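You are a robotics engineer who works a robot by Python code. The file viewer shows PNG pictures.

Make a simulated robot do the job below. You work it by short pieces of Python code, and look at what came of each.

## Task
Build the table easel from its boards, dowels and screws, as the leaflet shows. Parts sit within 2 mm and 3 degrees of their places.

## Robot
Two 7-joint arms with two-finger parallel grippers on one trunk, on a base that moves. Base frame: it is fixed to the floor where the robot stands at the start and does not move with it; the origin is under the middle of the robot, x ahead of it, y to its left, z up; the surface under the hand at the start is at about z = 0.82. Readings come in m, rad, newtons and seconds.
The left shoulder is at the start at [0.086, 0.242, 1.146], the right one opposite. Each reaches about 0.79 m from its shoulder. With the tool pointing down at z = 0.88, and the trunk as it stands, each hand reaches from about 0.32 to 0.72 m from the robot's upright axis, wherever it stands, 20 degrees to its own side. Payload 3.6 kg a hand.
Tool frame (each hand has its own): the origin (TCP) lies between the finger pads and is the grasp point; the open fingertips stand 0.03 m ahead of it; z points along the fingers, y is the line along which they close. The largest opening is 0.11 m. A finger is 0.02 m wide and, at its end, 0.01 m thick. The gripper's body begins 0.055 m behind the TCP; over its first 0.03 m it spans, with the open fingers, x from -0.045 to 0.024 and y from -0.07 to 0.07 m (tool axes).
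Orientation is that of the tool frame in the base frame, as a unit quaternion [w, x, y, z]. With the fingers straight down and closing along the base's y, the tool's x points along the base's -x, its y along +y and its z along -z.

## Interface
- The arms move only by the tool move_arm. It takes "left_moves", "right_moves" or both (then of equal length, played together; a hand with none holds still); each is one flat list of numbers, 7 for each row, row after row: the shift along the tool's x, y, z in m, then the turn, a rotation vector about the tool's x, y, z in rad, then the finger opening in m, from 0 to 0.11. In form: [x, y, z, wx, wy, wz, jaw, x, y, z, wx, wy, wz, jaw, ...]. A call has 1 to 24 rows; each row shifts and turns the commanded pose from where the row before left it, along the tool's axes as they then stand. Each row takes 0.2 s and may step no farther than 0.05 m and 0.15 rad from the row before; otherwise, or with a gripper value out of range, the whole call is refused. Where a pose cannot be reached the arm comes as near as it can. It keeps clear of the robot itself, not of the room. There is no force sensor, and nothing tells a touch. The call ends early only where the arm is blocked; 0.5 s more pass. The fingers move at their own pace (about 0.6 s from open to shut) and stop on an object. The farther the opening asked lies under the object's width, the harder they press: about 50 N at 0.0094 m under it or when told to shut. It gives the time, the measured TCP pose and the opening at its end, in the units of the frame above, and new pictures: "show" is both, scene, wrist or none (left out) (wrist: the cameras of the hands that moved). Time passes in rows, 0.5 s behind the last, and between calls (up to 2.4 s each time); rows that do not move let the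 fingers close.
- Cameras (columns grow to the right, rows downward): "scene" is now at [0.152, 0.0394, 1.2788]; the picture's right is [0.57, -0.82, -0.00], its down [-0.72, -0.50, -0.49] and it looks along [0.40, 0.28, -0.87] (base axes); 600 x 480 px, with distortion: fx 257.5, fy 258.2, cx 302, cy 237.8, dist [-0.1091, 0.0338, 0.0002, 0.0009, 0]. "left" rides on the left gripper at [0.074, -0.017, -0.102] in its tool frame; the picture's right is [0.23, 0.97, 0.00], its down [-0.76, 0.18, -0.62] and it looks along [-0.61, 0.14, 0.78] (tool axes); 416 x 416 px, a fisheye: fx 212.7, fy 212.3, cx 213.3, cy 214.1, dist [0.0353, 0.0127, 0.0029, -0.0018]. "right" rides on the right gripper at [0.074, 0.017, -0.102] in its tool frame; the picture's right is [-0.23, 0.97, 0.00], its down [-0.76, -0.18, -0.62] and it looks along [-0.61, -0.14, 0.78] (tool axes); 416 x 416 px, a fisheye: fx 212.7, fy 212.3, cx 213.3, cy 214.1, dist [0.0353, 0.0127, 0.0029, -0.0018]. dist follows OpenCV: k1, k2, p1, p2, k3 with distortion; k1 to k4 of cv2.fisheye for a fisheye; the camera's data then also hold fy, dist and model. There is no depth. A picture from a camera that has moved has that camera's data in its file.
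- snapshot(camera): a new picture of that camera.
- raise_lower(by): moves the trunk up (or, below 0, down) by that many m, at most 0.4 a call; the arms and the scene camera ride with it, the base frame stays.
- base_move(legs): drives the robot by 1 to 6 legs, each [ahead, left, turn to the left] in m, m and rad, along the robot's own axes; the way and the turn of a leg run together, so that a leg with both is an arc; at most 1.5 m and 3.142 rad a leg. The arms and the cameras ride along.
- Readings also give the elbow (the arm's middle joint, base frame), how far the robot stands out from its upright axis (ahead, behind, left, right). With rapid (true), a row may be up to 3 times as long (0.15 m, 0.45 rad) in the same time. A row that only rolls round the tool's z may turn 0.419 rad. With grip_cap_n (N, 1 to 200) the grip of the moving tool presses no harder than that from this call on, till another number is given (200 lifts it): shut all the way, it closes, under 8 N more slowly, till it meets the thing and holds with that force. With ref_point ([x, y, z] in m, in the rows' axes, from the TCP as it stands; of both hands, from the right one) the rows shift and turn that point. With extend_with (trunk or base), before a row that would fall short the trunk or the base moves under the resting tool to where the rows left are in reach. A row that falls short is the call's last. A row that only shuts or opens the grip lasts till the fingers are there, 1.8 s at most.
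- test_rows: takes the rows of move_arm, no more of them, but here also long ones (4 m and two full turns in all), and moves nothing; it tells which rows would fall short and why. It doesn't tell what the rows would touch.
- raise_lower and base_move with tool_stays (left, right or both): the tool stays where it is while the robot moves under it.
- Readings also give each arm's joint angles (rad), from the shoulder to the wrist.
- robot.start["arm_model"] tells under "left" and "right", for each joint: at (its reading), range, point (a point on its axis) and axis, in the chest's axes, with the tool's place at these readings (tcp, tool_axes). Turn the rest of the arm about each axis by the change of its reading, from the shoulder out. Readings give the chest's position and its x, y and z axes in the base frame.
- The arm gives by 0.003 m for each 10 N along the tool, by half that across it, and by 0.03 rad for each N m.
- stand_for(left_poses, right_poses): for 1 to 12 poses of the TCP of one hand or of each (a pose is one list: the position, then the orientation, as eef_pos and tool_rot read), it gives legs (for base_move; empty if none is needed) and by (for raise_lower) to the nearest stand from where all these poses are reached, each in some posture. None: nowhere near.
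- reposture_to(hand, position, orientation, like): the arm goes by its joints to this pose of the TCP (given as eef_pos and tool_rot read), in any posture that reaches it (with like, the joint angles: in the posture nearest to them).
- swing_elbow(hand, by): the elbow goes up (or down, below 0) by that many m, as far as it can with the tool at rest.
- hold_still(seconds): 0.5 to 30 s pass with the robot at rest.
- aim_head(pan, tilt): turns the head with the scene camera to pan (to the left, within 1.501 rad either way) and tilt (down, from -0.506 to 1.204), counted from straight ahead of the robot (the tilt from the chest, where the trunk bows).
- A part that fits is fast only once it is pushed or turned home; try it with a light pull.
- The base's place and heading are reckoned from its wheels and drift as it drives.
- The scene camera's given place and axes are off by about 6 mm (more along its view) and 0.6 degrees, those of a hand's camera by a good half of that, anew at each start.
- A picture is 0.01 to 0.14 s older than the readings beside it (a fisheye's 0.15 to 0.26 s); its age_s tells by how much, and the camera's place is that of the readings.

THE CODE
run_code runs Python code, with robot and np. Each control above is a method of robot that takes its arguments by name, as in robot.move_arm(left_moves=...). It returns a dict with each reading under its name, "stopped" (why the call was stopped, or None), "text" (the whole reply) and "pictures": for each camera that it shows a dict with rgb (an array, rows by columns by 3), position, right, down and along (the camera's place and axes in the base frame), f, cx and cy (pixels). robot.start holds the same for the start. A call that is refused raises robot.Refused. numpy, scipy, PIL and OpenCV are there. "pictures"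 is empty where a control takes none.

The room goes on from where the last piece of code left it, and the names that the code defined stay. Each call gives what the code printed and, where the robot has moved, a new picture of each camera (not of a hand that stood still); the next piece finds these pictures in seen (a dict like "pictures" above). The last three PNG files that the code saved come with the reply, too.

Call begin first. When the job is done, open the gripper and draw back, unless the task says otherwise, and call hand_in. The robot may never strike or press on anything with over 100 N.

Request:
begin()

```text
The code runs in /workdir/runs/start0.
time: 0.0
left_eef_pos: [0.3601, 0.3858, 1.0773]
left_tool_rot: [0.0, 0.0, 1.0, 0.0]
left_width: 0.1101
left_joint angles: [1.571, 1.445, -0.929, 2.171, 2.861, -2.566, 1.806]
left_elbow: [0.1506, 0.5468, 1.1501]
right_eef_pos: [0.2812, 0.0513, 1.1049]
right_tool_rot: [-0.001, 0.0, 1.0, 0.001]
right_width: 0.1098
right_joint angles: [2.128, 0.023, -1.344, 1.962, -1.799, 2.002, -1.806]
right_elbow: [0.3733, -0.2207, 1.2668]
trunk travel left (down, up): [-0.262, 0.501]
robot x, y, heading: [-0.0029, 0.001, -0.003]
stands out: [0.449, 0.273, 0.617, 0.3]
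chest position: [0.0671, 0.0003, 1.15]
chest axes: [[0.983, 0.0, -0.1839], [0.0, 1.0, -0.0002], [0.1839, 0.0002, 0.983]]
head pan, tilt: [0.609, 1.063]
at 0 s; pictures: scene, right, left
```

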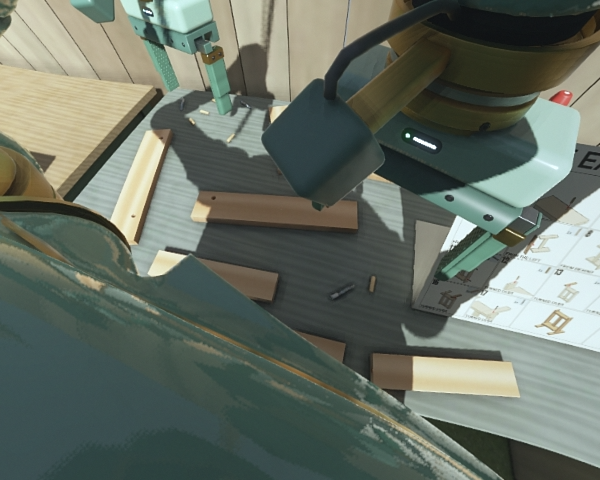

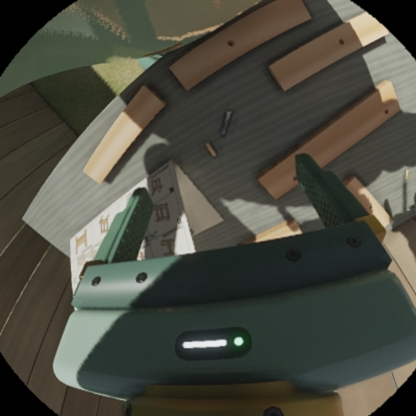

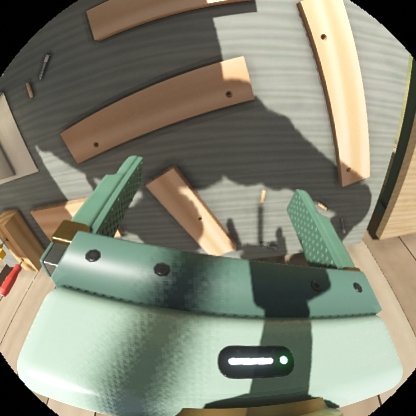

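```python
import os, json
print(os.getcwd(), os.listdir('.'))
s=robot.start
for k,v in s.items():
    if k=='pictures':
        for c,p in v.items():
            print(c,{kk:(vv if kk!='rgb' else vv.shape) for kk,vv in p.items()})
    else: print(k,v)
print([m for m in dir(robot) if not m.startswith('_')])
```

```text
/workdir/runs/start0 ['now.json', '.link', '.new', '.mark', '.shown', 'printed.txt', 'pics']
stopped None
text time: 0.0
left_eef_pos: [0.3601, 0.3858, 1.0773]
left_tool_rot: [0.0, 0.0, 1.0, 0.0]
left_width: 0.1101
left_joint angles: [1.571, 1.445, -0.929, 2.171, 2.861, -2.566, 1.806]
left_elbow: [0.1506, 0.5468, 1.1501]
right_eef_pos: [0.2812, 0.0513, 1.1049]
right_tool_rot: [-0.001, 0.0, 1.0, 0.001]
right_width: 0.1098
right_joint angles: [2.128, 0.023, -1.344, 1.962, -1.799, 2.002, -1.806]
right_elbow: [0.3733, -0.2207, 1.2668]
trunk travel left (down, up): [-0.262, 0.501]
robot x, y, heading: [-0.0029, 0.001, -0.003]
stands out: [0.449, 0.273, 0.617, 0.3]
chest position: [0.0671, 0.0003, 1.15]
chest axes: [[0.983, 0.0, -0.1839], [0.0, 1.0, -0.0002], [0.1839, 0.0002, 0.983]]
head pan, tilt: [0.609, 1.063]
time 0.0
left_eef_pos [0.3601, 0.3858, 1.0773]
left_tool_rot [0.0, 0.0, 1.0, 0.0]
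left_width 0.1101
left_joint angles [1.571, 1.445, -0.929, 2.171, 2.861, -2.566, 1.806]
left_elbow [0.1506, 0.5468, 1.1501]
right_eef_pos [0.2812, 0.0513, 1.1049]
right_tool_rot [-0.001, 0.0, 1.0, 0.001]
right_width 0.1098
right_joint angles [2.128, 0.023, -1.344, 1.962, -1.799, 2.002, -1.806]
right_elbow [0.3733, -0.2207, 1.2668]
trunk travel left (down, up) [-0.262, 0.501]
robot x, y, heading [-0.0029, 0.001, -0.003]
stands out [0.449, 0.273, 0.617, 0.3]
chest position [0.0671, 0.0003, 1.15]
chest axes [[0.983, 0.0, -0.1839], [0.0, 1.0, -0.0002], [0.1839, 0.0002, 0.983]]
head pan, tilt [0.609, 1.063]
scene {'position': array([0.152 , 0.0394, 1.2788]), 'right': array([ 5.716e-01, -8.205e-01, -1.000e-04]), 'down': array([-0.7169, -0.4994, -0.4865]), 'along': array([ 0.3991,  0.2782, -0.8737]), 'f': 257.5, 'cx': 302.0, 'cy': 237.8, 'fy': 258.2, 'dist': array([-0.1091,  0.0338,  0.0002,  0.0009,  0.    ]), 'model': 'radial', 'age_s': 0.055, 'rgb': (480, 600, 3)}
right {'position': array([0.2071, 0.0687, 1.2079]), 'right': array([ 0.2283,  0.9736, -0.0015]), 'down': array([ 0.7626, -0.1779,  0.6219]), 'along': array([ 0.6052, -0.1431, -0.7831]), 'f': 212.7, 'cx': 213.3, 'cy': 214.1, 'fy': 212.3, 'dist': array([ 0.0353,  0.0127,  0.0029, -0.0018]), 'model': 'fisheye', 'age_s': 0.207, 'rgb': (416, 416, 3)}
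left {'position': array([0.2862, 0.3677, 1.1796]), 'right': array([-2.287e-01,  9.735e-01, -5.000e-04]), 'down': array([0.7624, 0.1794, 0.6217]), 'along': array([ 0.6053,  0.1417, -0.7832]), 'f': 212.7, 'cx': 213.3, 'cy': 214.1, 'fy': 212.3, 'dist': array([ 0.0353,  0.0127,  0.0029, -0.0018]), 'model': 'fisheye', 'age_s': 0.194, 'rgb': (416, 416, 3)}
arm_model {'left': {'at': [1.57132, 1.44461, -0.92852, 2.17067, 2.8599, -2.56616, 1.80589], 'range': [[-1.15192, 2.96706], [-0.40143, 2.56563], [-2.56563, 2.56563], [0.03491, 2.51327], [-2.86234, 2.86234], [-2.86234, 2.86234], [-3.00197, 3.00197]], 'point': [[0.0194, 0.1734, 0.0002], [0.0194, 0.2415, 0.0002], [0.0312, 0.3343, 0.0003], [0.0818, 0.548, 0.0178], [0.1517, 0.511, 0.0733], [0.2661, 0.385, 0.1702], [0.2763, 0.385, 0.1162]], 'axis': [[0.0, -1.0, -0.0002], [-0.0009, -0.0002, 1.0], [-0.1257, -0.9921, -0.0003], [0.595, -0.0751, -0.8002], [-0.5843, 0.6432, -0.4949], [-0.92, 0.2008, 0.3365], [-0.1842, -0.0001, 0.9829]], 'slides': [False, False, False, False, False, False, False], 'tcp': [0.3011, 0.385, -0.0165], 'tool_axes': [[-0.9829, -0.001, -0.1841], [-0.001, 1.0, -0.0001], [0.1842, 0.0001, -0.9829]]}, 'right': {'at': [2.12703, 0.02217, -1.34321, 1.96227, -1.79996, 2.00137, -1.80676], 'range': [[-1.15192, 2.96706], [-0.40143, 2.56563], [-2.56563, 2.56563], [0.03491, 2.51327], [-2.86234, 2.86234], [-2.86234, 2.86234], [-3.00197, 3.00197]], 'point': [[0.0194, -0.1739, 0.0001], [0.0194, -0.242, 0.0001], [0.0989, -0.244, 0.0496], [0.2813, -0.2205, 0.1709], [0.2646, -0.1265, 0.1861], [0.1829, 0.0515, 0.1834], [0.193, 0.0515, 0.1293]], 'axis': [[0.0, -1.0, -0.0002], [0.5283, 0.0002, -0.849], [0.8488, -0.0222, 0.5282], [-0.5189, -0.2258, 0.8244], [-0.4173, 0.9087, -0.0137], [-0.7358, 0.2028, -0.6461], [0.1835, 0.0004, -0.983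]], 'slides': [False, False, False, False, False, False, False], 'tcp': [0.2178, 0.0515, -0.0034], 'tool_axes': [[-0.983, 0.0002, -0.1835], [0.0002, 1.0, 0.0004], [0.1835, 0.0004, -0.983]]}}
['Refused', 'start']
at 0 s; pictures: none, as the robot has not moved
```

```python
helpers = r'''
import numpy as np, cv2
from scipy.spatial.transform import Rotation as Rot
from PIL import Image, ImageDraw
np.set_printoptions(precision=4, suppress=True, linewidth=160)
def q2R(q): return Rot.from_quat([q[1],q[2],q[3],q[0]]).as_matrix()
def R2q(R):
    q=Rot.from_matrix(R).as_quat(); return [q[3],q[0],q[1],q[2]]
def rv(v): return Rot.from_rotvec(v).as_matrix()
def Rz(a): return rv([0,0,np.radians(a)])
def Ry(a): return rv([0,np.radians(a),0])
def Rx(a): return rv([np.radians(a),0,0])
RD=np.array([[-1.,0,0],[0,1,0],[0,0,-1]])
def down(yaw): return Rz(yaw)@RD
def unit(v): v=np.array(v,float); return v/np.linalg.norm(v)
def camR(c): return np.stack([c['right'],c['down'],c['along']],1)
def camK(c): return np.array([[c['f'],0,c['cx']],[0,c.get('fy',c['f']),c['cy']],[0,0,1.]])
def proj(c,P):
    P=np.atleast_2d(np.array(P,float)); X=(P-c['position'])@camR(c)
    if c['model']=='fisheye':
        r=np.hypot(X[:,0],X[:,1]); th=np.arctan2(r,X[:,2]); k=c['dist']
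        td=th*(1+k[0]*th**2+k[1]*th**4+k[2]*th**6+k[3]*th**8)
        s=td/np.maximum(r,1e-12); x=X[:,0]*s; y=X[:,1]*s
    else:
        a=X[:,0]/X[:,2]; b=X[:,1]/X[:,2]; k1,k2,p1,p2,k3=c['dist']; r2=a*a+b*b
        g=1+k1*r2+k2*r2*r2+k3*r2**3
        x=a*g+2*p1*a*b+p2*(r2+2*a*a); y=b*g+p1*(r2+2*b*b)+2*p2*a*b
        x=np.where(X[:,2]>0,x,1e3)
    return np.stack([x*c['f']+c['cx'],y*c['fy']+c['cy']],1)
def ray(c,uv):
    uv=np.atleast_2d(np.array(uv,float)); x=(uv[:,0]-c['cx'])/c['f']; y=(uv[:,1]-c['cy'])/c['fy']
    if c['model']=='fisheye':
        td=np.hypot(x,y); th=td.copy(); k=c['dist']
        for _ in range(20):
            th=td/(1+k[0]*th**2+k[1]*th**4+k[2]*th**6+k[3]*th**8)
        s=np.sin(th)/np.maximum(td,1e-12); D=np.stack([x*s,y*s,np.cos(th)],1)
    else:
        k1,k2,p1,p2,k3=c['dist']; a=x.copy(); b=y.copy()
        for _ in range(30):
            r2=a*a+b*b; g=1+k1*r2+k2*r2*r2+k3*r2**3
            a=(x-(2*p1*a*b+p2*(r2+2*a*a)))/g; b=(y-(p1*(r2+2*b*b)+2*p2*a*b))/g
        D=np.stack([a,b,np.ones_like(a)],1); D/=np.linalg.norm(D,axis=1)[:,None]
    return D@camR(c).T
def onz(c,uv,z):
    D=ray(c,uv); t=(z-c['position'][2])/D[:,2]; return c['position']+D*t[:,None]
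def tri(obs):
    A=np.zeros((3,3)); b=np.zeros(3); L=[]
    for c,uv in obs:
        d=ray(c,uv)[0]; M=np.eye(3)-np.outer(d,d); A+=M; b+=M@c['position']; L.append((M,c['position']))
    p=np.linalg.solve(A,b); return p,[round(float(np.linalg.norm(M@(p-o))),4) for M,o in L]
def save(im,name): Image.fromarray(np.ascontiguousarray(im)).save(name)
def crop(c,u0,v0,u1,v1,s=4,name=None,grid=True,gam=1.0):
    im=c['rgb'][v0:v1,u0:u1]
    if gam!=1: im=(255*(im/255.)**gam).astype(np.uint8)
    im=cv2.resize(im,None,fx=s,fy=s,interpolation=cv2.INTER_CUBIC)
    if grid:
        st=10 if s>=5 else 20
        for u in range((u0//st+1)*st,u1,st):
            x=int((u-u0+.5)*s); cv2.line(im,(x,0),(x,8),(255,255,0),1); cv2.putText(im,str(u),(x-10,20),0,0.35,(255,255,0),1)
        for v in range((v0//st+1)*st,v1,st):
            y=int((v-v0+.5)*s); cv2.line(im,(0,y),(8,y),(255,255,0),1); cv2.putText(im,str(v),(10,y+4),0,0.35,(255,255,0),1)
    if name: save(im,name)
    return im
def ortho(c,x0,x1,y0,y1,z,res=0.001,name=None,grid=0.05,gam=1.0):
    # picture: up = +x, left = +y
    xs=np.arange(x1,x0,-res); ys=np.arange(y1,y0,-res)
    X,Y=np.meshgrid(xs,ys,indexing='ij'); P=np.stack([X.ravel(),Y.ravel(),np.full(X.size,z)],1)
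    uv=proj(c,P).reshape(len(xs),len(ys),2).astype(np.float32)
    im=cv2.remap(c['rgb'],uv[...,0],uv[...,1],cv2.INTER_CUBIC)
    if gam!=1: im=(255*(im/255.)**gam).astype(np.uint8)
    if grid:
        for x in np.arange(np.ceil(x0/grid),x1/grid)*grid:
            r=int(round((x1-x)/res)); cv2.putText(im,'%.3f'%x,(2,r+4),0,0.38,(255,255,0),1)
            for y in np.arange(np.ceil(y0/grid),y1/grid)*grid:
                cc=int(round((y1-y)/res)); cv2.drawMarker(im,(cc,r),(0,255,255),cv2.MARKER_CROSS,5,1)
        for y in np.arange(np.ceil(y0/grid),y1/grid)*grid:
            cc=int(round((y1-y)/res)); cv2.putText(im,'%.3f'%y,(cc-16,12),0,0.38,(255,255,0),1)
    if name: save(im,name)
    return im
'''
open('helpers.py','w').write(helpers); exec(helpers)
r=robot.aim_head(pan=-0.5,tilt=0.7); c1=r['pictures']['scene']; save(c1['rgb'],'a.png')
r=robot.aim_head(pan=0.0,tilt=0.3); c2=r['pictures']['scene']; save(c2['rgb'],'b.png')
r=robot.aim_head(pan=0.5,tilt=0.5)
print(r['text'])
```

```text
time: 4.4
left_eef_pos: [0.3601, 0.3858, 1.0773]
left_tool_rot: [0.0, 0.0, 1.0, 0.0]
left_width: 0.1101
left_joint angles: [1.571, 1.445, -0.929, 2.171, 2.861, -2.566, 1.806]
left_elbow: [0.1506, 0.5468, 1.1501]
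right_eef_pos: [0.2812, 0.0513, 1.1049]
right_tool_rot: [-0.001, 0.0, 1.0, 0.001]
right_width: 0.1098
right_joint angles: [2.128, 0.023, -1.344, 1.962, -1.799, 2.002, -1.806]
right_elbow: [0.3733, -0.2207, 1.2668]
trunk travel left (down, up): [-0.262, 0.501]
robot x, y, heading: [-0.0029, 0.001, -0.003]
stands out: [0.449, 0.273, 0.617, 0.3]
chest position: [0.0671, 0.0003, 1.15]
chest axes: [[0.983, 0.0, -0.1839], [0.0, 1.0, -0.0002], [0.1839, 0.0002, 0.983]]
head pan, tilt: [0.497, 0.501]
at 4 s; pictures: scene, a.png, b.png
```

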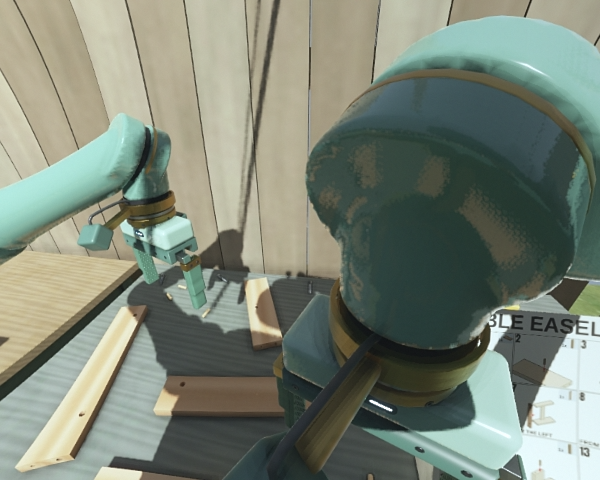

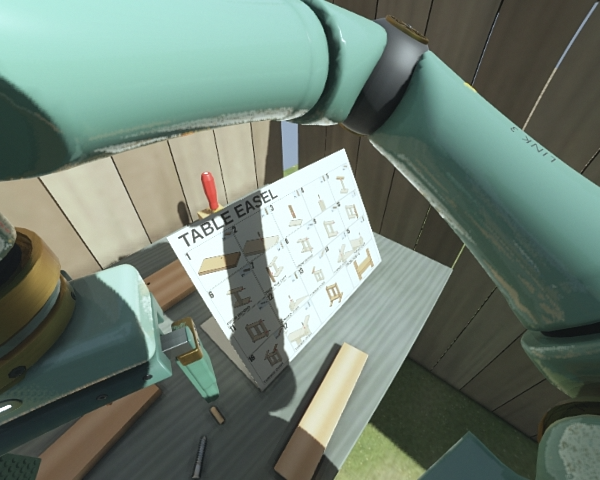

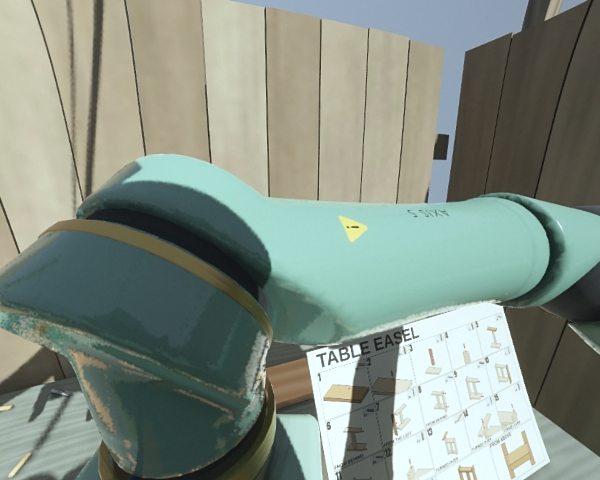

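```python
print(onz(c1,[(263,391),(381,262),(453,267),(335,480)],0.82))
c0=robot.start['pictures']
print(tri([(c1,(166,237)),(c2,(306,352))]), tri([(c1,(344,149)),(c2,(502,305))]))
print(ray(c1,[(166,237),(344,149)]),c1['position'])
helpers2 = r'''
S={}
def upd(r):
    for k,v in r.items():
        if k not in('pictures',): S[k]=v
    return r
def pose(h): return np.array(S[h+'_eef_pos']), q2R(S[h+'_tool_rot'])
def status(h=None):
    for hh in ([h] if h else ['left','right']):
        p,R=pose(hh); print(hh,'p',p,'x',R[:,0].round(3),'z',R[:,2].round(3),'w',S[hh+'_width'],'q',np.round(S[hh+'_joint angles'],2),'elb',S[hh+'_elbow'])
    print('t',S['time'],'base',S['robot x, y, heading'],'chest',S['chest position'],'stopped',S.get('stopped'))
JAW={'left':0.11,'right':0.11}
def mkrows(p,R,wps,jaw,step=0.04,rstep=0.13):
    rows=[]
    for wp in wps:
        p1=np.array(wp[0],float) if wp[0] is not None else p; R1=wp[1] if len(wp)>1 and wp[1] is not None else R
        if len(wp)>2 and wp[2] is not None: jaw=wp[2]
        st=wp[3] if len(wp)>3 else step
        w=Rot.from_matrix(R.T@R1).as_rotvec(); d=p1-p
        rs=rstep
        n=max(1,int(np.ceil(np.linalg.norm(d)/st-1e-9)),int(np.ceil(np.linalg.norm(w)/rs-1e-9)))
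        for i in range(n):
            rows.append(list(R.T@d/n)+list(w/n)+[jaw]); R=R@rv(w/n)
        p=p1; R=R1
    return rows,jaw
'''
open('helpers2.py','w').write(helpers2); exec(helpers2)
upd(r); status()
p,R=pose('right')
rows,_=mkrows(p,R,[((0.28,0.05,1.15),None),((0.2,-0.42,1.15),down(-30))],0.11)
print(len(rows)); print(robot.test_rows(right_moves=sum(rows,[]))['text'])
```

```text
[[ 0.3469 -0.0577  0.82  ]
 [ 0.493  -0.4545  0.82  ]
 [ 0.3831 -0.614   0.82  ]
 [ 0.184  -0.1015  0.82  ]]
(array([ 0.47  , -0.0055,  1.103 ]), [0.0006, 0.0006]) (array([ 0.5189, -0.309 ,  1.1401]), [0.003, 0.003])
[[ 0.8188  0.1003 -0.5652]
 [ 0.7375 -0.5754 -0.3538]] [ 0.1743 -0.0423  1.3075]
left p [0.3601 0.3858 1.0773] x [-1.  0.  0.] z [ 0.  0. -1.] w 0.1101 q [ 1.57  1.44 -0.93  2.17  2.86 -2.57  1.81] elb [0.1506, 0.5468, 1.1501]
right p [0.2812 0.0513 1.1049] x [-1.    -0.     0.002] z [-0.002  0.002 -1.   ] w 0.1098 q [ 2.13  0.02 -1.34  1.96 -1.8   2.   -1.81] elb [0.3733, -0.2207, 1.2668]
t 4.4 base [-0.0029, 0.001, -0.003] chest [0.0671, 0.0003, 1.15] stopped None
14
right hand would fall short: row 12, 13, 14 (row 12: joint 1, 4, 6 at its end (1 is at the shoulder); short by 0.01 m and 0.017 rad; another posture of the arm reaches the last pose; with extend_with the robot looks for a place from which the rows are in reach)
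at 4 s; pictures: scene
```

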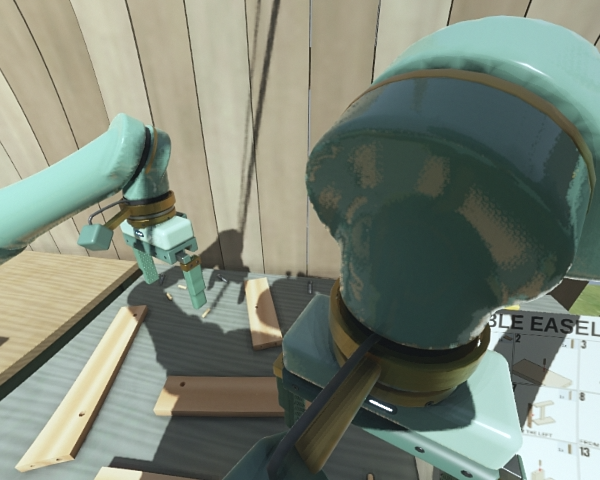

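```python
helpers3 = r'''
def go(h,wps,step=0.04,rstep=0.13,show=None,test=True,hold=0,start=None,**kw):
    p,R=pose(h) if start is None else start
    rows,jaw=mkrows(p,R,wps,JAW[h],step,rstep)
    rows+= [[0,0,0,0,0,0,jaw]]*hold
    r=None
    for i in range(0,len(rows),24):
        ch=[float(x) for x in sum(rows[i:i+24],[])]
        if test:
            t=robot.test_rows(**{h+'_moves':ch})['text']
            if 'fall short' in t and 'would fall short: row' in t:
                print('TEST:',t); raise RuntimeError('falls short')
        a={h+'_moves':ch}; a.update(kw)
        if show and i+24>=len(rows): a['show']=show
        r=upd(robot.move_arm(**a)); JAW[h]=ch[-1]
        if r['stopped']: print('STOPPED',r['stopped']); break
    return r
def snap(cam):
    r=robot.snapshot(camera=cam); return r['pictures'][cam]
def head(pan,tilt):
    r=upd(robot.aim_head(pan=pan,tilt=tilt)); return r['pictures']['scene']
def lookat(P):
    c=np.array(S['chest position']); ax=np.array(S['chest axes'])
    hp=c+0.08*ax[0]+0.16*ax[2]; d=ax@(np.array(P)-hp)
    return head(float(np.clip(np.arctan2(d[1],d[0]),-1.5,1.5)),float(np.clip(np.arctan2(-d[2],np.hypot(d[0],d[1])),-0.5,1.2)))
'''
open('helpers3.py','w').write(helpers3); exec(helpers3)
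r=go('right',[((0.27,-0.05,1.12),None),((0.27,-0.36,1.10),down(0))])
status()
cA=head(0.3,0.85); save(cA['rgb'],'a.png')
cB=head(-0.35,0.6)
```

```text
TEST: right hand would fall short: row 8, 11 (row 8: joint 4 at its end (1 is at the shoulder); short by 0.019 m and 0.0 rad; another posture of the arm reaches the last pose; with extend_with the robot looks for a place from which the rows are in reach)
Traceback (most recent call last):
  File "code4", line 29, in <module>
    r=go('right',[((0.27,-0.05,1.12),None),((0.27,-0.36,1.10),down(0))])
RuntimeError: falls short
at 4 s; pictures: scene
```

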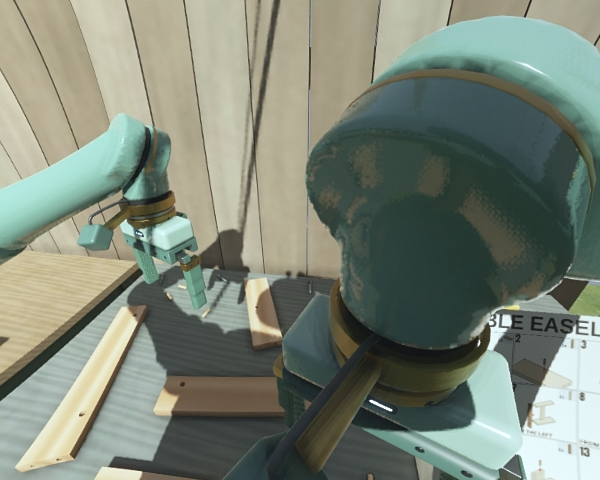

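```python
helpers4 = r'''
AM=robot.start['arm_model']
def fkc(h,q):
    m=AM[h]; R=np.eye(3); t=np.zeros(3); pts=[]; axs=[]
    for i in range(7):
        a=np.array(m['axis'][i]); a=a/np.linalg.norm(a); p=np.array(m['point'][i])
        pts.append(R@p+t); axs.append(R@a)
        Ri=rv(a*(q[i]-m['at'][i])); ti=p-Ri@p
        t=R@ti+t; R=R@Ri
    T=np.array(m['tool_axes']).T; U,_,V=np.linalg.svd(T); T=U@V
    return R@np.array(m['tcp'])+t, R@T, np.array(pts), np.array(axs)
def chest(): return np.array(S['chest position']), np.array(S['chest axes']).T
def fk(h,q,ch=None):
    c,C=ch or chest(); p,R,pts,axs=fkc(h,q); return c+C@p, C@R, c+pts@C.T, axs@C.T
def ik(h,p,R,q0,ch=None,it=80):
    rg=np.array(AM[h]['range']); q=np.array(q0,float)
    for _ in range(it):
        pp,RR,pts,axs=fk(h,q,ch)
        e=np.r_[p-pp,0.3*Rot.from_matrix(R@RR.T).as_rotvec()]
        if np.linalg.norm(e)<3e-4: break
        J=np.r_[np.cross(axs,pp-pts).T,0.3*axs.T]
        free=np.ones(7,bool)
        for k in range(3):
            Jf=J*free; dq=Jf.T@np.linalg.solve(Jf@Jf.T+1e-4*np.eye(6),e)
            bad=((q<=rg[:,0]+0.03)&(dq<0))|((q>=rg[:,1]-0.03)&(dq>0))
            if not bad.any(): break
            free&=~bad
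        dq*=min(1,0.4/ (np.abs(dq).max()+1e-9))
        q=np.clip(q+dq,rg[:,0]+0.03,rg[:,1]-0.03)
    return q,np.linalg.norm(e)
def iks(h,p,R,n=30,ch=None,seed=0):
    rg=np.array(AM[h]['range']); rs=np.random.RandomState(seed); out=[]
    for i in range(n):
        q,e=ik(h,np.array(p),R,rs.uniform(rg[:,0]*0.8,rg[:,1]*0.8),ch)
        if e<1e-3: out.append((float(np.minimum(q-rg[:,0],rg[:,1]-q).min()),q))
    out.sort(key=lambda a:-a[0]); return out
'''
open('helpers4.py','w').write(helpers4); exec(helpers4)
for h in ['left','right']:
    p,R,pts,axs=fk(h,S[h+'_joint angles']); print(p,pts)
r=go('right',[((0.32,-0.05,1.12),None),((0.35,-0.22,1.12),None),((0.33,-0.42,1.10),down(0))])
status()
cA=head(0.3,0.85); save(cA['rgb'],'a.png')
cB=head(-0.35,0.6)
```

```text
[0.3598 0.3852 1.0781] [[0.0862 0.1737 1.1466]
 [0.0862 0.2418 1.1466]
 [0.0978 0.3346 1.1445]
 [0.1507 0.5483 1.1523]
 [0.2296 0.5113 1.194 ]
 [0.36   0.3853 1.2681]
 [0.36   0.3853 1.2131]]
[0.2808 0.0514 1.1067] [[ 0.0862 -0.1736  1.1466]
 [ 0.0862 -0.2417  1.1466]
 [ 0.1734 -0.2438  1.1807]
 [ 0.375  -0.2204  1.2666]
 [ 0.3614 -0.1264  1.2845]
 [ 0.2809  0.0517  1.2967]
 [ 0.2808  0.0516  1.2417]]
TEST: right hand would fall short: row 12, 13, 14 (row 12: joint 1, 7 at its end (1 is at the shoulder); short by 0.019 m and 0.0 rad; another posture of the arm reaches the last pose; with extend_with the robot looks for a place from which the rows are in reach)
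Traceback (most recent call last):
  File "code5", line 42, in <module>
    r=go('right',[((0.32,-0.05,1.12),None),((0.35,-0.22,1.12),None),((0.33,-0.42,1.10),down(0))])
RuntimeError: falls short
at 4 s; pictures: scene
```

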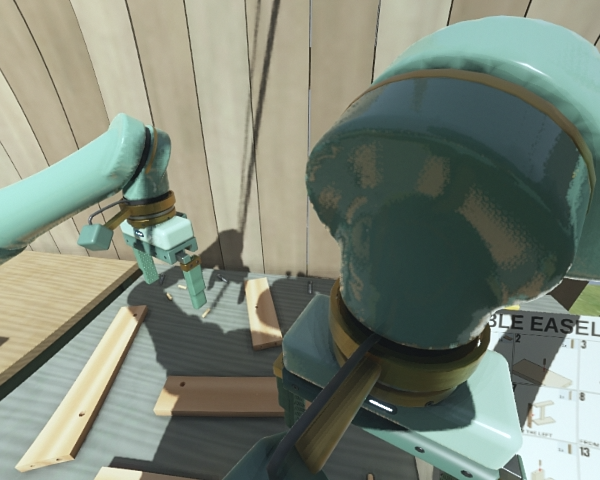

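```python
upd(robot.raise_lower(by=0.12)); status()
def test(h,wps,step=0.04,start=None):
    p,R=pose(h) if start is None else start; rows,_=mkrows(p,R,wps,JAW[h],0.2,0.4)
    t=robot.test_rows(**{h+'_moves':[float(x) for x in sum(rows,[])]})['text']; print(len(rows),t); return t
test('right',[((0.32,-0.05,1.15),None),((0.33,-0.22,1.10),down(-15)),((0.28,-0.45,1.05),down(-45))])
```

```text
left p [0.36   0.3864 1.1956] x [-1.     0.     0.002] z [-0.002 -0.002 -1.   ] w 0.1101 q [ 1.7   1.36 -1.2   2.05  2.76 -2.5   1.71] elb [0.1393, 0.5426, 1.2817]
right p [0.2825 0.0521 1.2255] x [-1.     0.     0.002] z [-0.002 -0.002 -1.   ] w 0.1098 q [ 2.18  0.07 -1.53  1.88 -1.6   1.8  -1.91] elb [0.3217, -0.2346, 1.4237]
t 6.4 base [-0.0028, 0.001, -0.003] chest [0.0315, -0.0001, 1.268] stopped None
4 every row is in reach
at 6 s; pictures: scene, right, left
```

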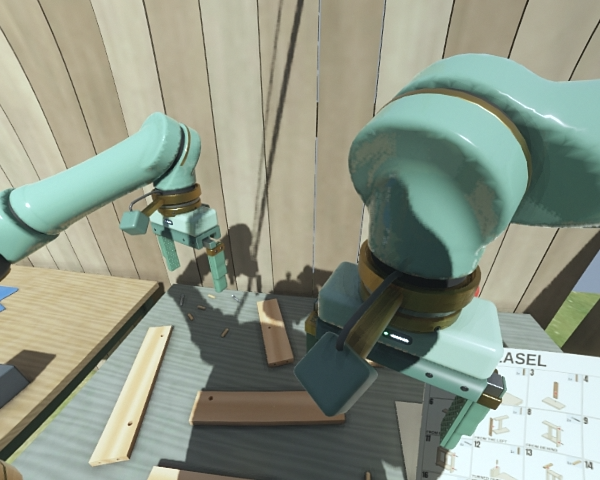

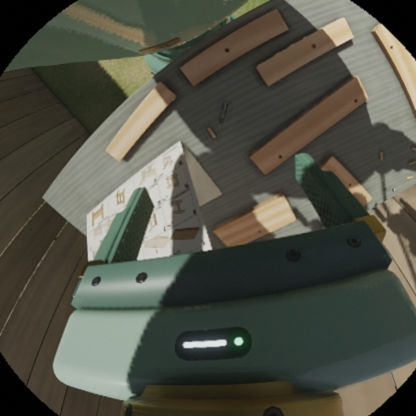

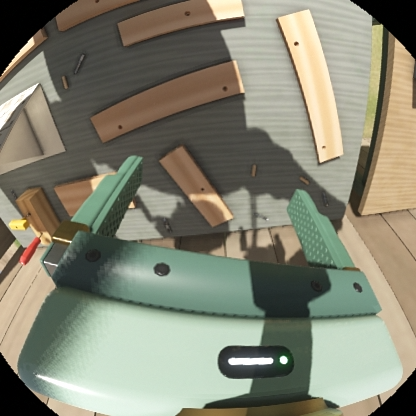

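```python
r=go('right',[((0.32,-0.05,1.15),None),((0.33,-0.22,1.10),down(-15)),((0.28,-0.45,1.05),down(-45))])
status()
cA=head(0.45,0.95); save(cv2.resize(cA['rgb'],None,fx=2,fy=2,interpolation=cv2.INTER_CUBIC),'a.png')
cB=head(-0.45,0.75); save(cv2.resize(cB['rgb'],None,fx=2,fy=2,interpolation=cv2.INTER_CUBIC),'b.png')
```

```text
left p [0.3602 0.3855 1.1967] x [-1.     0.     0.002] z [-0.002 -0.002 -1.   ] w 0.1101 q [ 1.7   1.36 -1.2   2.05  2.77 -2.51  1.72] elb [0.1393, 0.5426, 1.2817]
right p [ 0.277  -0.4493  1.0485] x [-0.705  0.709  0.002] z [ 0.002  0.004 -1.   ] w 0.1098 q [ 2.12  1.84 -2.05  2.26 -2.33  1.98 -2.56] elb [0.0039, -0.548, 1.2299]
t 10.2 base [-0.0029, 0.001, -0.003] chest [0.0308, 0.0006, 1.267] stopped None
at 13 s; pictures: scene, right, a.png, b.png
```

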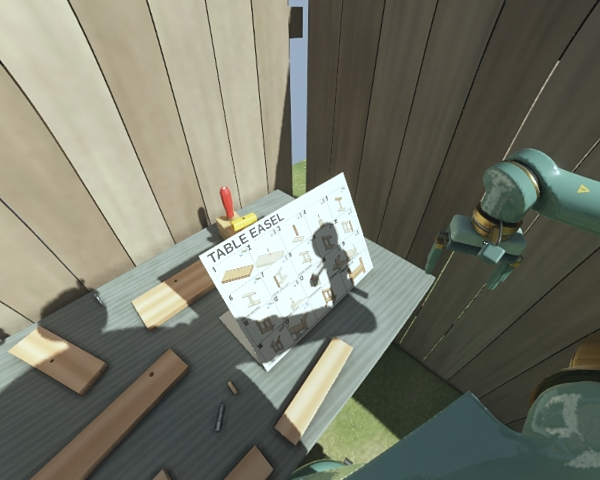

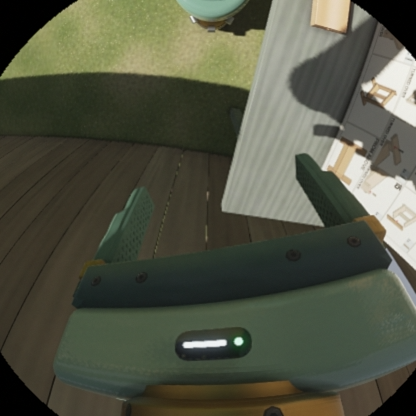

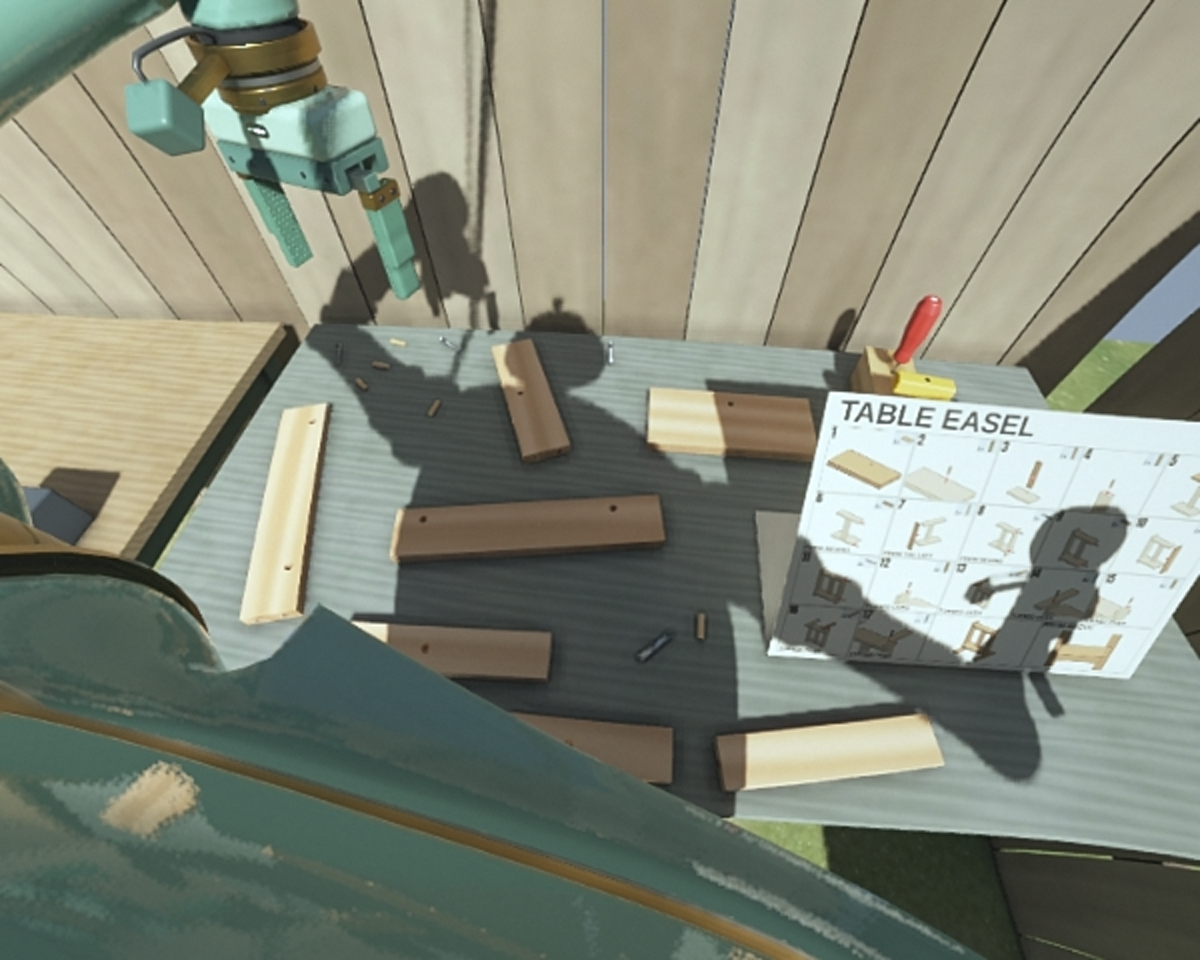

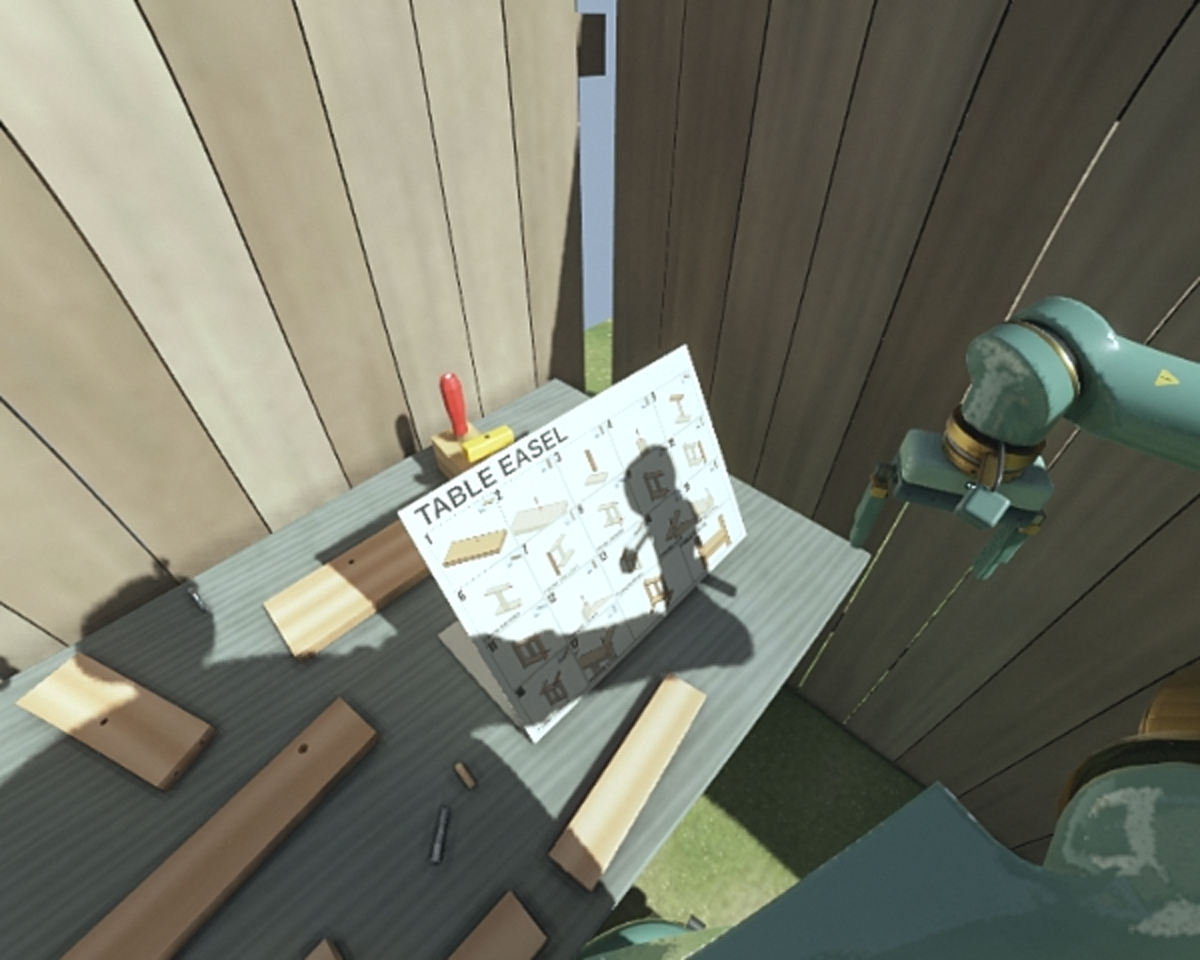

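```python
def h2(u,v): return ((u+.5)/2-.5,(v+.5)/2-.5)
TL=tri([(cB,h2(398,512)),(c1,(166,237)),(cA,h2(830,392))]);TR=tri([(cB,h2(685,345)),(c1,(344,149)),(c2,(502,305))])
BL=tri([(cB,h2(533,742)),(c1,(263,391)),(cA,h2(768,654))]);BR=tri([(cB,h2(747,536)),(c1,(381,262)),(cA,h2(1131,679))])
print(TL,TR,BL,BR,sep='\n')
print(onz(cB,[h2(533,742),h2(747,536),h2(868,551),h2(556,379)],0.82))
print('floor fence',onz(cB,[h2(800,692),h2(925,785)],0.0))
print(onz(cA,[h2(315,325),h2(1025,367),h2(160,570),h2(1199,860),h2(700,818)],0.82))
ortho(cA,0.0,0.95,-0.4,0.8,0.83,0.0012,'o.png',0.1)
```

```text
(array([ 0.481 , -0.0054,  1.0972]), [0.0007, 0.0013, 0.002])
(array([ 0.5972, -0.3749,  1.1018]), [0.0091, 0.003, 0.0117])
(array([ 0.3348, -0.0547,  0.8618]), [0.0012, 0.0031, 0.0027])
(array([ 0.4898, -0.4502,  0.8309]), [0.0024, 0.0043, 0.0064])
[[ 0.3501 -0.0547  0.82  ]
 [ 0.4936 -0.4566  0.82  ]
 [ 0.3861 -0.6068  0.82  ]
 [ 1.0312 -0.3554  0.82  ]]
floor fence [[ 0.4453 -0.8102  0.    ]
 [ 0.0972 -0.9371  0.    ]]
[[ 0.5758  0.8587  0.82  ]
 [ 1.0425 -0.3572  0.82  ]
 [ 0.1038  0.6822  0.82  ]
 [ 0.3386 -0.4949  0.82  ]
 [ 0.1676 -0.0472  0.82  ]]
at 13 s; pictures: o.png
```

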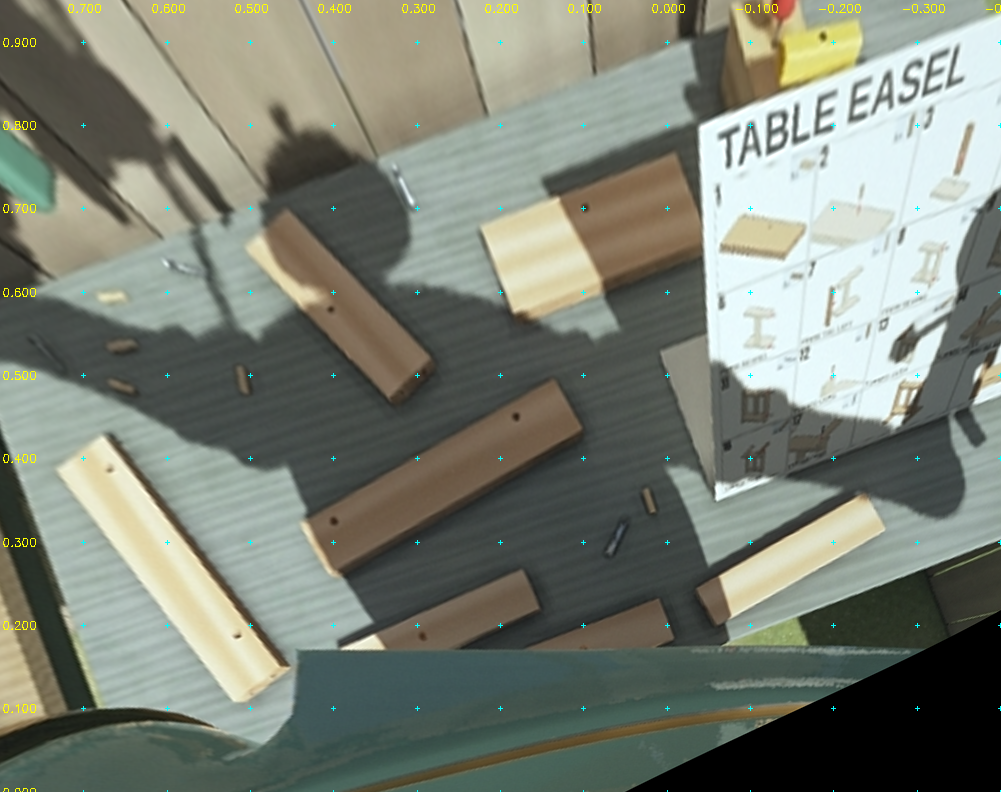

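```python
L0=np.array([0.35,-0.055,0.82]); Lu=unit([0.1435,-0.402,0]); Lv=np.array([0.481,-0.0054,1.0972])-L0; Lv-=Lu*(Lv@Lu); print(np.linalg.norm(Lv)); Lv=unit(Lv); Ln=np.cross(Lu,Lv); print(Lu,Lv,Ln)
def lpose(u,v,d=0.075,tilt=0):
    z=-Ln; x=-Lv; y=np.cross(z,x); R=np.stack([x,y,z],1)
    R=R@Ry(tilt)
    cam=L0+Lu*u+Lv*v+Ln*(d+0.102)
    return cam-R@np.array([0.074,0.017,-0.102]),R
for u in [0.05,0.13,0.21,0.29,0.37]:
    for v in [0.06,0.14,0.22]:
        p,R=lpose(u,v); q,e=ik('right',p,R,S['right_joint angles']); print(u,v,p,q.round(2),round(e,4), fk('right',q)[2][3])
```

```text
0.31057021471744606
[ 0.3362 -0.9418  0.    ] [0.4247 0.1516 0.8926] [-0.8406 -0.3001  0.4509]
0.05 0.06 [ 0.3664 -0.1203  0.9734] [-0.27  0.84 -0.21  2.48 -2.83  0.79 -2.97] 0.1097 [ 0.0033 -0.469   1.0548]
0.05 0.14 [ 0.4004 -0.1082  1.0448] [ 0.13  0.84 -0.34  2.48 -2.83  1.09 -2.97] 0.1012 [ 0.0879 -0.4682  1.0521]
0.05 0.22 [ 0.4343 -0.096   1.1162] [ 2.39  0.82 -2.24  2.48 -2.83  1.35 -1.72] 0.1258 [ 0.233  -0.4542  1.4055]
0.13 0.06 [ 0.3933 -0.1956  0.9734] [-0.24  0.83 -0.19  2.31 -2.83  0.66 -2.97] 0.0579 [ 0.0092 -0.4679  1.0524]
0.13 0.14 [ 0.4273 -0.1835  1.0448] [-0.    0.89 -0.16  2.48 -2.83  1.06 -2.97] 0.0607 [ 0.0613 -0.482   1.0645]
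0.13 0.22 [ 0.4612 -0.1714  1.1162] [ 1.03  1.24 -1.07  2.4  -2.83  1.07 -2.38] 0.0623 [ 0.1594 -0.5288  1.2034]
0.21 0.06 [ 0.4202 -0.271   0.9734] [ 2.07  1.62 -2.54  2.3  -2.83  0.36 -2.25] 0.0862 [ 0.062  -0.5542  1.2446]
0.21 0.14 [ 0.4542 -0.2588  1.0448] [ 0.01  0.91 -0.14  2.32 -2.83  0.94 -2.97] 0.0117 [ 0.0636 -0.4855  1.0689]
0.21 0.22 [ 0.4881 -0.2467  1.1162] [ 0.46  1.04 -0.41  2.32 -2.83  1.13 -2.81] 0.0042 [ 0.1358 -0.5049  1.1184]
0.29 0.06 [ 0.4471 -0.3463  0.9734] [ 2.06  1.61 -2.54  2.11 -2.83  0.19 -2.19] 0.0561 [ 0.0625 -0.5542  1.2447]
0.29 0.14 [ 0.481  -0.3342  1.0448] [ 0.17  1.36 -0.45  2.15 -2.83  0.49 -2.4 ] 0.0 [ 0.0831 -0.5443  1.1909]
0.29 0.22 [ 0.515  -0.3221  1.1162] [ 2.11  1.38 -2.3   2.14 -2.8   0.48 -2.08] 0.0 [ 0.1316 -0.5437  1.2837]
0.37 0.06 [ 0.474  -0.4217  0.9734] [-0.13  1.34 -0.28  1.84 -2.15  0.07 -2.97] 0.0 [ 0.0607 -0.5438  1.1828]
0.37 0.14 [ 0.5079 -0.4095  1.0448] [ 1.69  1.49 -2.05  1.9  -2.83  0.11 -2.05] 0.0002 [ 0.1    -0.5509  1.2535]
0.37 0.22 [ 0.5419 -0.3974  1.1162] [ 2.2   1.41 -2.38  1.89 -2.1   0.24 -2.7 ] 0.0002 [ 0.12   -0.5467  1.2832]
at 13 s; pictures: none, as the robot has not moved
```

```python
a=head(-1.5,0.5); b=head(1.5,0.5); save(np.hstack([b['rgb'],a['rgb']]),'a.png')
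c=head(-1.5,1.0)
print(onz(cB,[h2(800,692),h2(925,785)],0.0))
```

```text
[[ 0.4453 -0.8102  0.    ]
 [ 0.0972 -0.9371  0.    ]]
at 21 s; pictures: scene, a.png
```

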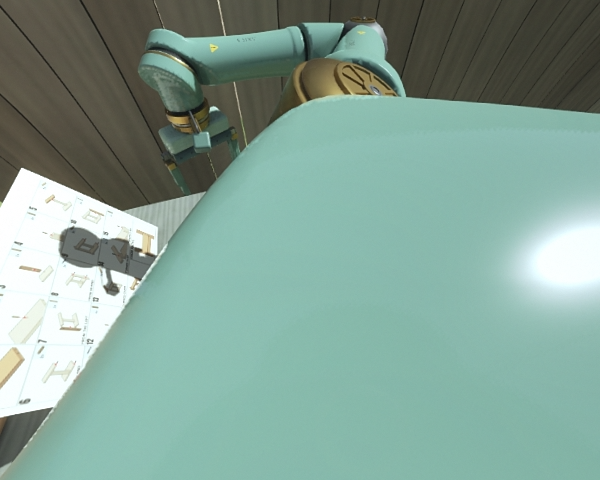

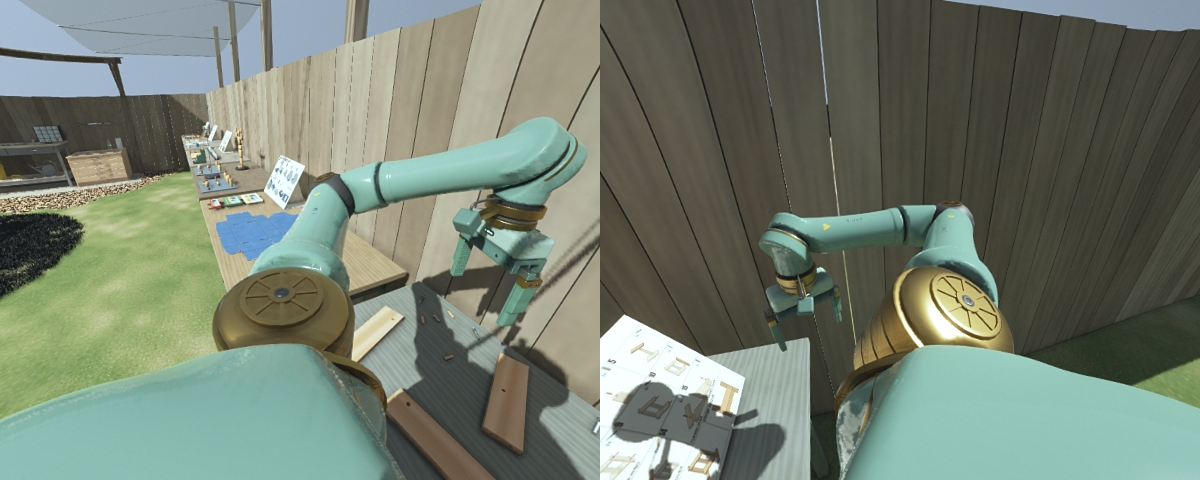

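```python
helpers5 = r'''
TW=Rz(-20)   # base frame -> table frame
def tcam(c):
    c=dict(c)
    if c.get('T'): return c
    for k in ('position','right','down','along'): c[k]=TW@np.array(c[k])
    c['T']=True; return c
def upd(r):
    for k,v in r.items():
        if k!='pictures': S[k]=v
    for h in ('left','right'):
        if h+'_eef_pos' in r:
            S[h+'_eef_pos']=TW@np.array(r[h+'_eef_pos']); S[h+'_tool_rot']=R2q(TW@q2R(r[h+'_tool_rot'])); S[h+'_elbow']=TW@np.array(r[h+'_elbow'])
    if 'chest position' in r:
        S['chest position']=TW@np.array(r['chest position']); S['chest axes']=np.array(r['chest axes'])@TW.T
        b=r['robot x, y, heading']; S['robot x, y, heading']=np.r_[(TW@[b[0],b[1],0])[:2],b[2]-np.radians(20)]
    r['pictures']={k:tcam(c) for k,c in r.get('pictures',{}).items()}
    return r
def snap(cam):
    r=robot.snapshot(camera=cam); return tcam(r['pictures'][cam])
def repost(h,p,R,like=None):
    a=dict(hand=h,position=[float(x) for x in TW.T@np.array(p)],orientation=[float(x) for x in R2q(TW.T@R)])
    if like is not None: a['like']=[float(x) for x in like]
    r=upd(robot.reposture_to(**a))
    if r['stopped']: print('STOPPED',r['stopped'])
    return r
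def base_to(x,y,yaw=0,**kw):
    b=S['robot x, y, heading']; d=Rz(-np.degrees(b[2]))@np.array([x-b[0],y-b[1],0]); da=np.radians(yaw)-b[2]
    legs=[]
    if np.hypot(d[0],d[1])>0.003: legs.append([float(d[0]),float(d[1]),0.])
    if abs(da)>0.01: legs.append([0.,0.,float(da)])
    r=upd(robot.base_move(legs=legs,**kw))
    if r['stopped']: print('STOPPED',r['stopped'])
    return r
'''
open('helpers5.py','w').write(helpers5); exec(helpers5)
cA=tcam(cA); cB=tcam(cB)
L0=TW@L0; Lu=TW@Lu; Lv=TW@Lv; Ln=TW@Ln; print(L0,Lu,Lv,Ln)
c=head(0,0.8)
r=base_to(-0.2,0.0,0); status()
for u in [0.05,0.13,0.21,0.29,0.37]:
    for v in [0.06,0.14,0.22]:
        p,R=lpose(u,v); q,e=ik('right',p,R,S['right_joint angles']); print(u,v,p,q.round(2),round(e,4), fk('right',q)[2][3])
```

```text
[ 0.3101 -0.1714  0.82  ] [-0.0062 -1.      0.    ] [ 0.4509 -0.0028  0.8926] [-0.8925  0.0055  0.4509]
left p [0.1576 0.3825 1.1977] x [-1.    -0.007  0.002] z [-0.002  0.    -1.   ] w 0.1101 q [ 1.7   1.36 -1.2   2.05  2.77 -2.5   1.71] elb [-0.0615  0.5394  1.2804]
right p [ 0.0823 -0.4504  1.0494] x [-0.711  0.704  0.   ] z [ 0.001  0.002 -1.   ] w 0.1098 q [ 2.12  1.84 -2.05  2.26 -2.33  1.98 -2.56] elb [-0.1903 -0.5565  1.2274]
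t 25.7 base [-0.1986 -0.004   0.0039] chest [-0.1678 -0.0043  1.2675] stopped None
0.05 0.06 [ 0.3032 -0.2383  0.9734] [ 0.09  0.7  -0.21  1.99 -2.83  0.78 -2.97] 0.0977 [-0.1161 -0.4409  1.0223]
0.05 0.14 [ 0.3392 -0.2386  1.0448] [ 2.2   0.6  -2.54  2.02 -2.83  1.01 -1.42] 0.0782 [ 0.0943 -0.4079  1.3838]
0.05 0.22 [ 0.3753 -0.2388  1.1162] [ 2.22  0.73 -2.4   2.   -2.83  1.05 -1.6 ] 0.0396 [ 0.0736 -0.4375  1.3799]
0.13 0.06 [ 0.3027 -0.3183  0.9734] [-0.01  0.75 -0.08  1.99 -2.83  0.76 -2.97] 0.0587 [-0.1379 -0.4561  1.0333]
0.13 0.14 [ 0.3387 -0.3186  1.0448] [ 0.01  0.89  0.01  2.1  -2.83  1.1  -2.91] 0.1068 [-0.1319 -0.4878  1.0668]
0.13 0.22 [ 0.3748 -0.3188  1.1162] [ 1.48  1.21 -1.5   1.99 -2.83  1.02 -2.25] 0.0324 [-0.0097 -0.5271  1.244 ]
0.21 0.06 [ 0.3022 -0.3983  0.9734] [-0.07  0.78  0.03  1.94 -2.83  0.73 -2.97] 0.0194 [-0.1512 -0.467   1.0435]
0.21 0.14 [ 0.3382 -0.3986  1.0448] [ 0.15  0.88 -0.03  1.97 -2.83  0.95 -2.97] 0.0151 [-0.1028 -0.4851  1.0679]
0.21 0.22 [ 0.3743 -0.3988  1.1162] [ 0.72  1.21 -0.65  1.94 -2.83  0.95 -2.54] 0.0004 [-0.0511 -0.531   1.177 ]
0.29 0.06 [ 0.3017 -0.4783  0.9734] [-0.13  1.09 -0.05  1.81 -2.83  0.46 -2.57] 0.0 [-0.1483 -0.5215  1.1162]
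0.29 0.14 [ 0.3377 -0.4786  1.0448] [ 0.3   1.38 -0.5   1.83 -2.83  0.49 -2.27] 0.0002 [-0.1038 -0.5493  1.199 ]
0.29 0.22 [ 0.3738 -0.4788  1.1162] [ 2.07  1.39 -2.25  1.77 -2.67  0.45 -2.11] 0.0 [-0.0652 -0.5484  1.2811]
0.37 0.06 [ 0.3012 -0.5583  0.9734] [-0.07  1.34 -0.27  1.57 -2.83  0.1  -2.14] 0.0 [-0.1296 -0.5481  1.1837]
0.37 0.14 [ 0.3372 -0.5586  1.0448] [ 1.62  1.5  -1.97  1.59 -2.83  0.12 -1.9 ] 0.0002 [-0.0949 -0.555   1.2526]
0.37 0.22 [ 0.3733 -0.5588  1.1162] [ 2.16  1.41 -2.36  1.53 -1.94  0.23 -2.76] 0.0001 [-0.0747 -0.5508  1.2811]
at 26 s; pictures: scene, right, left
```

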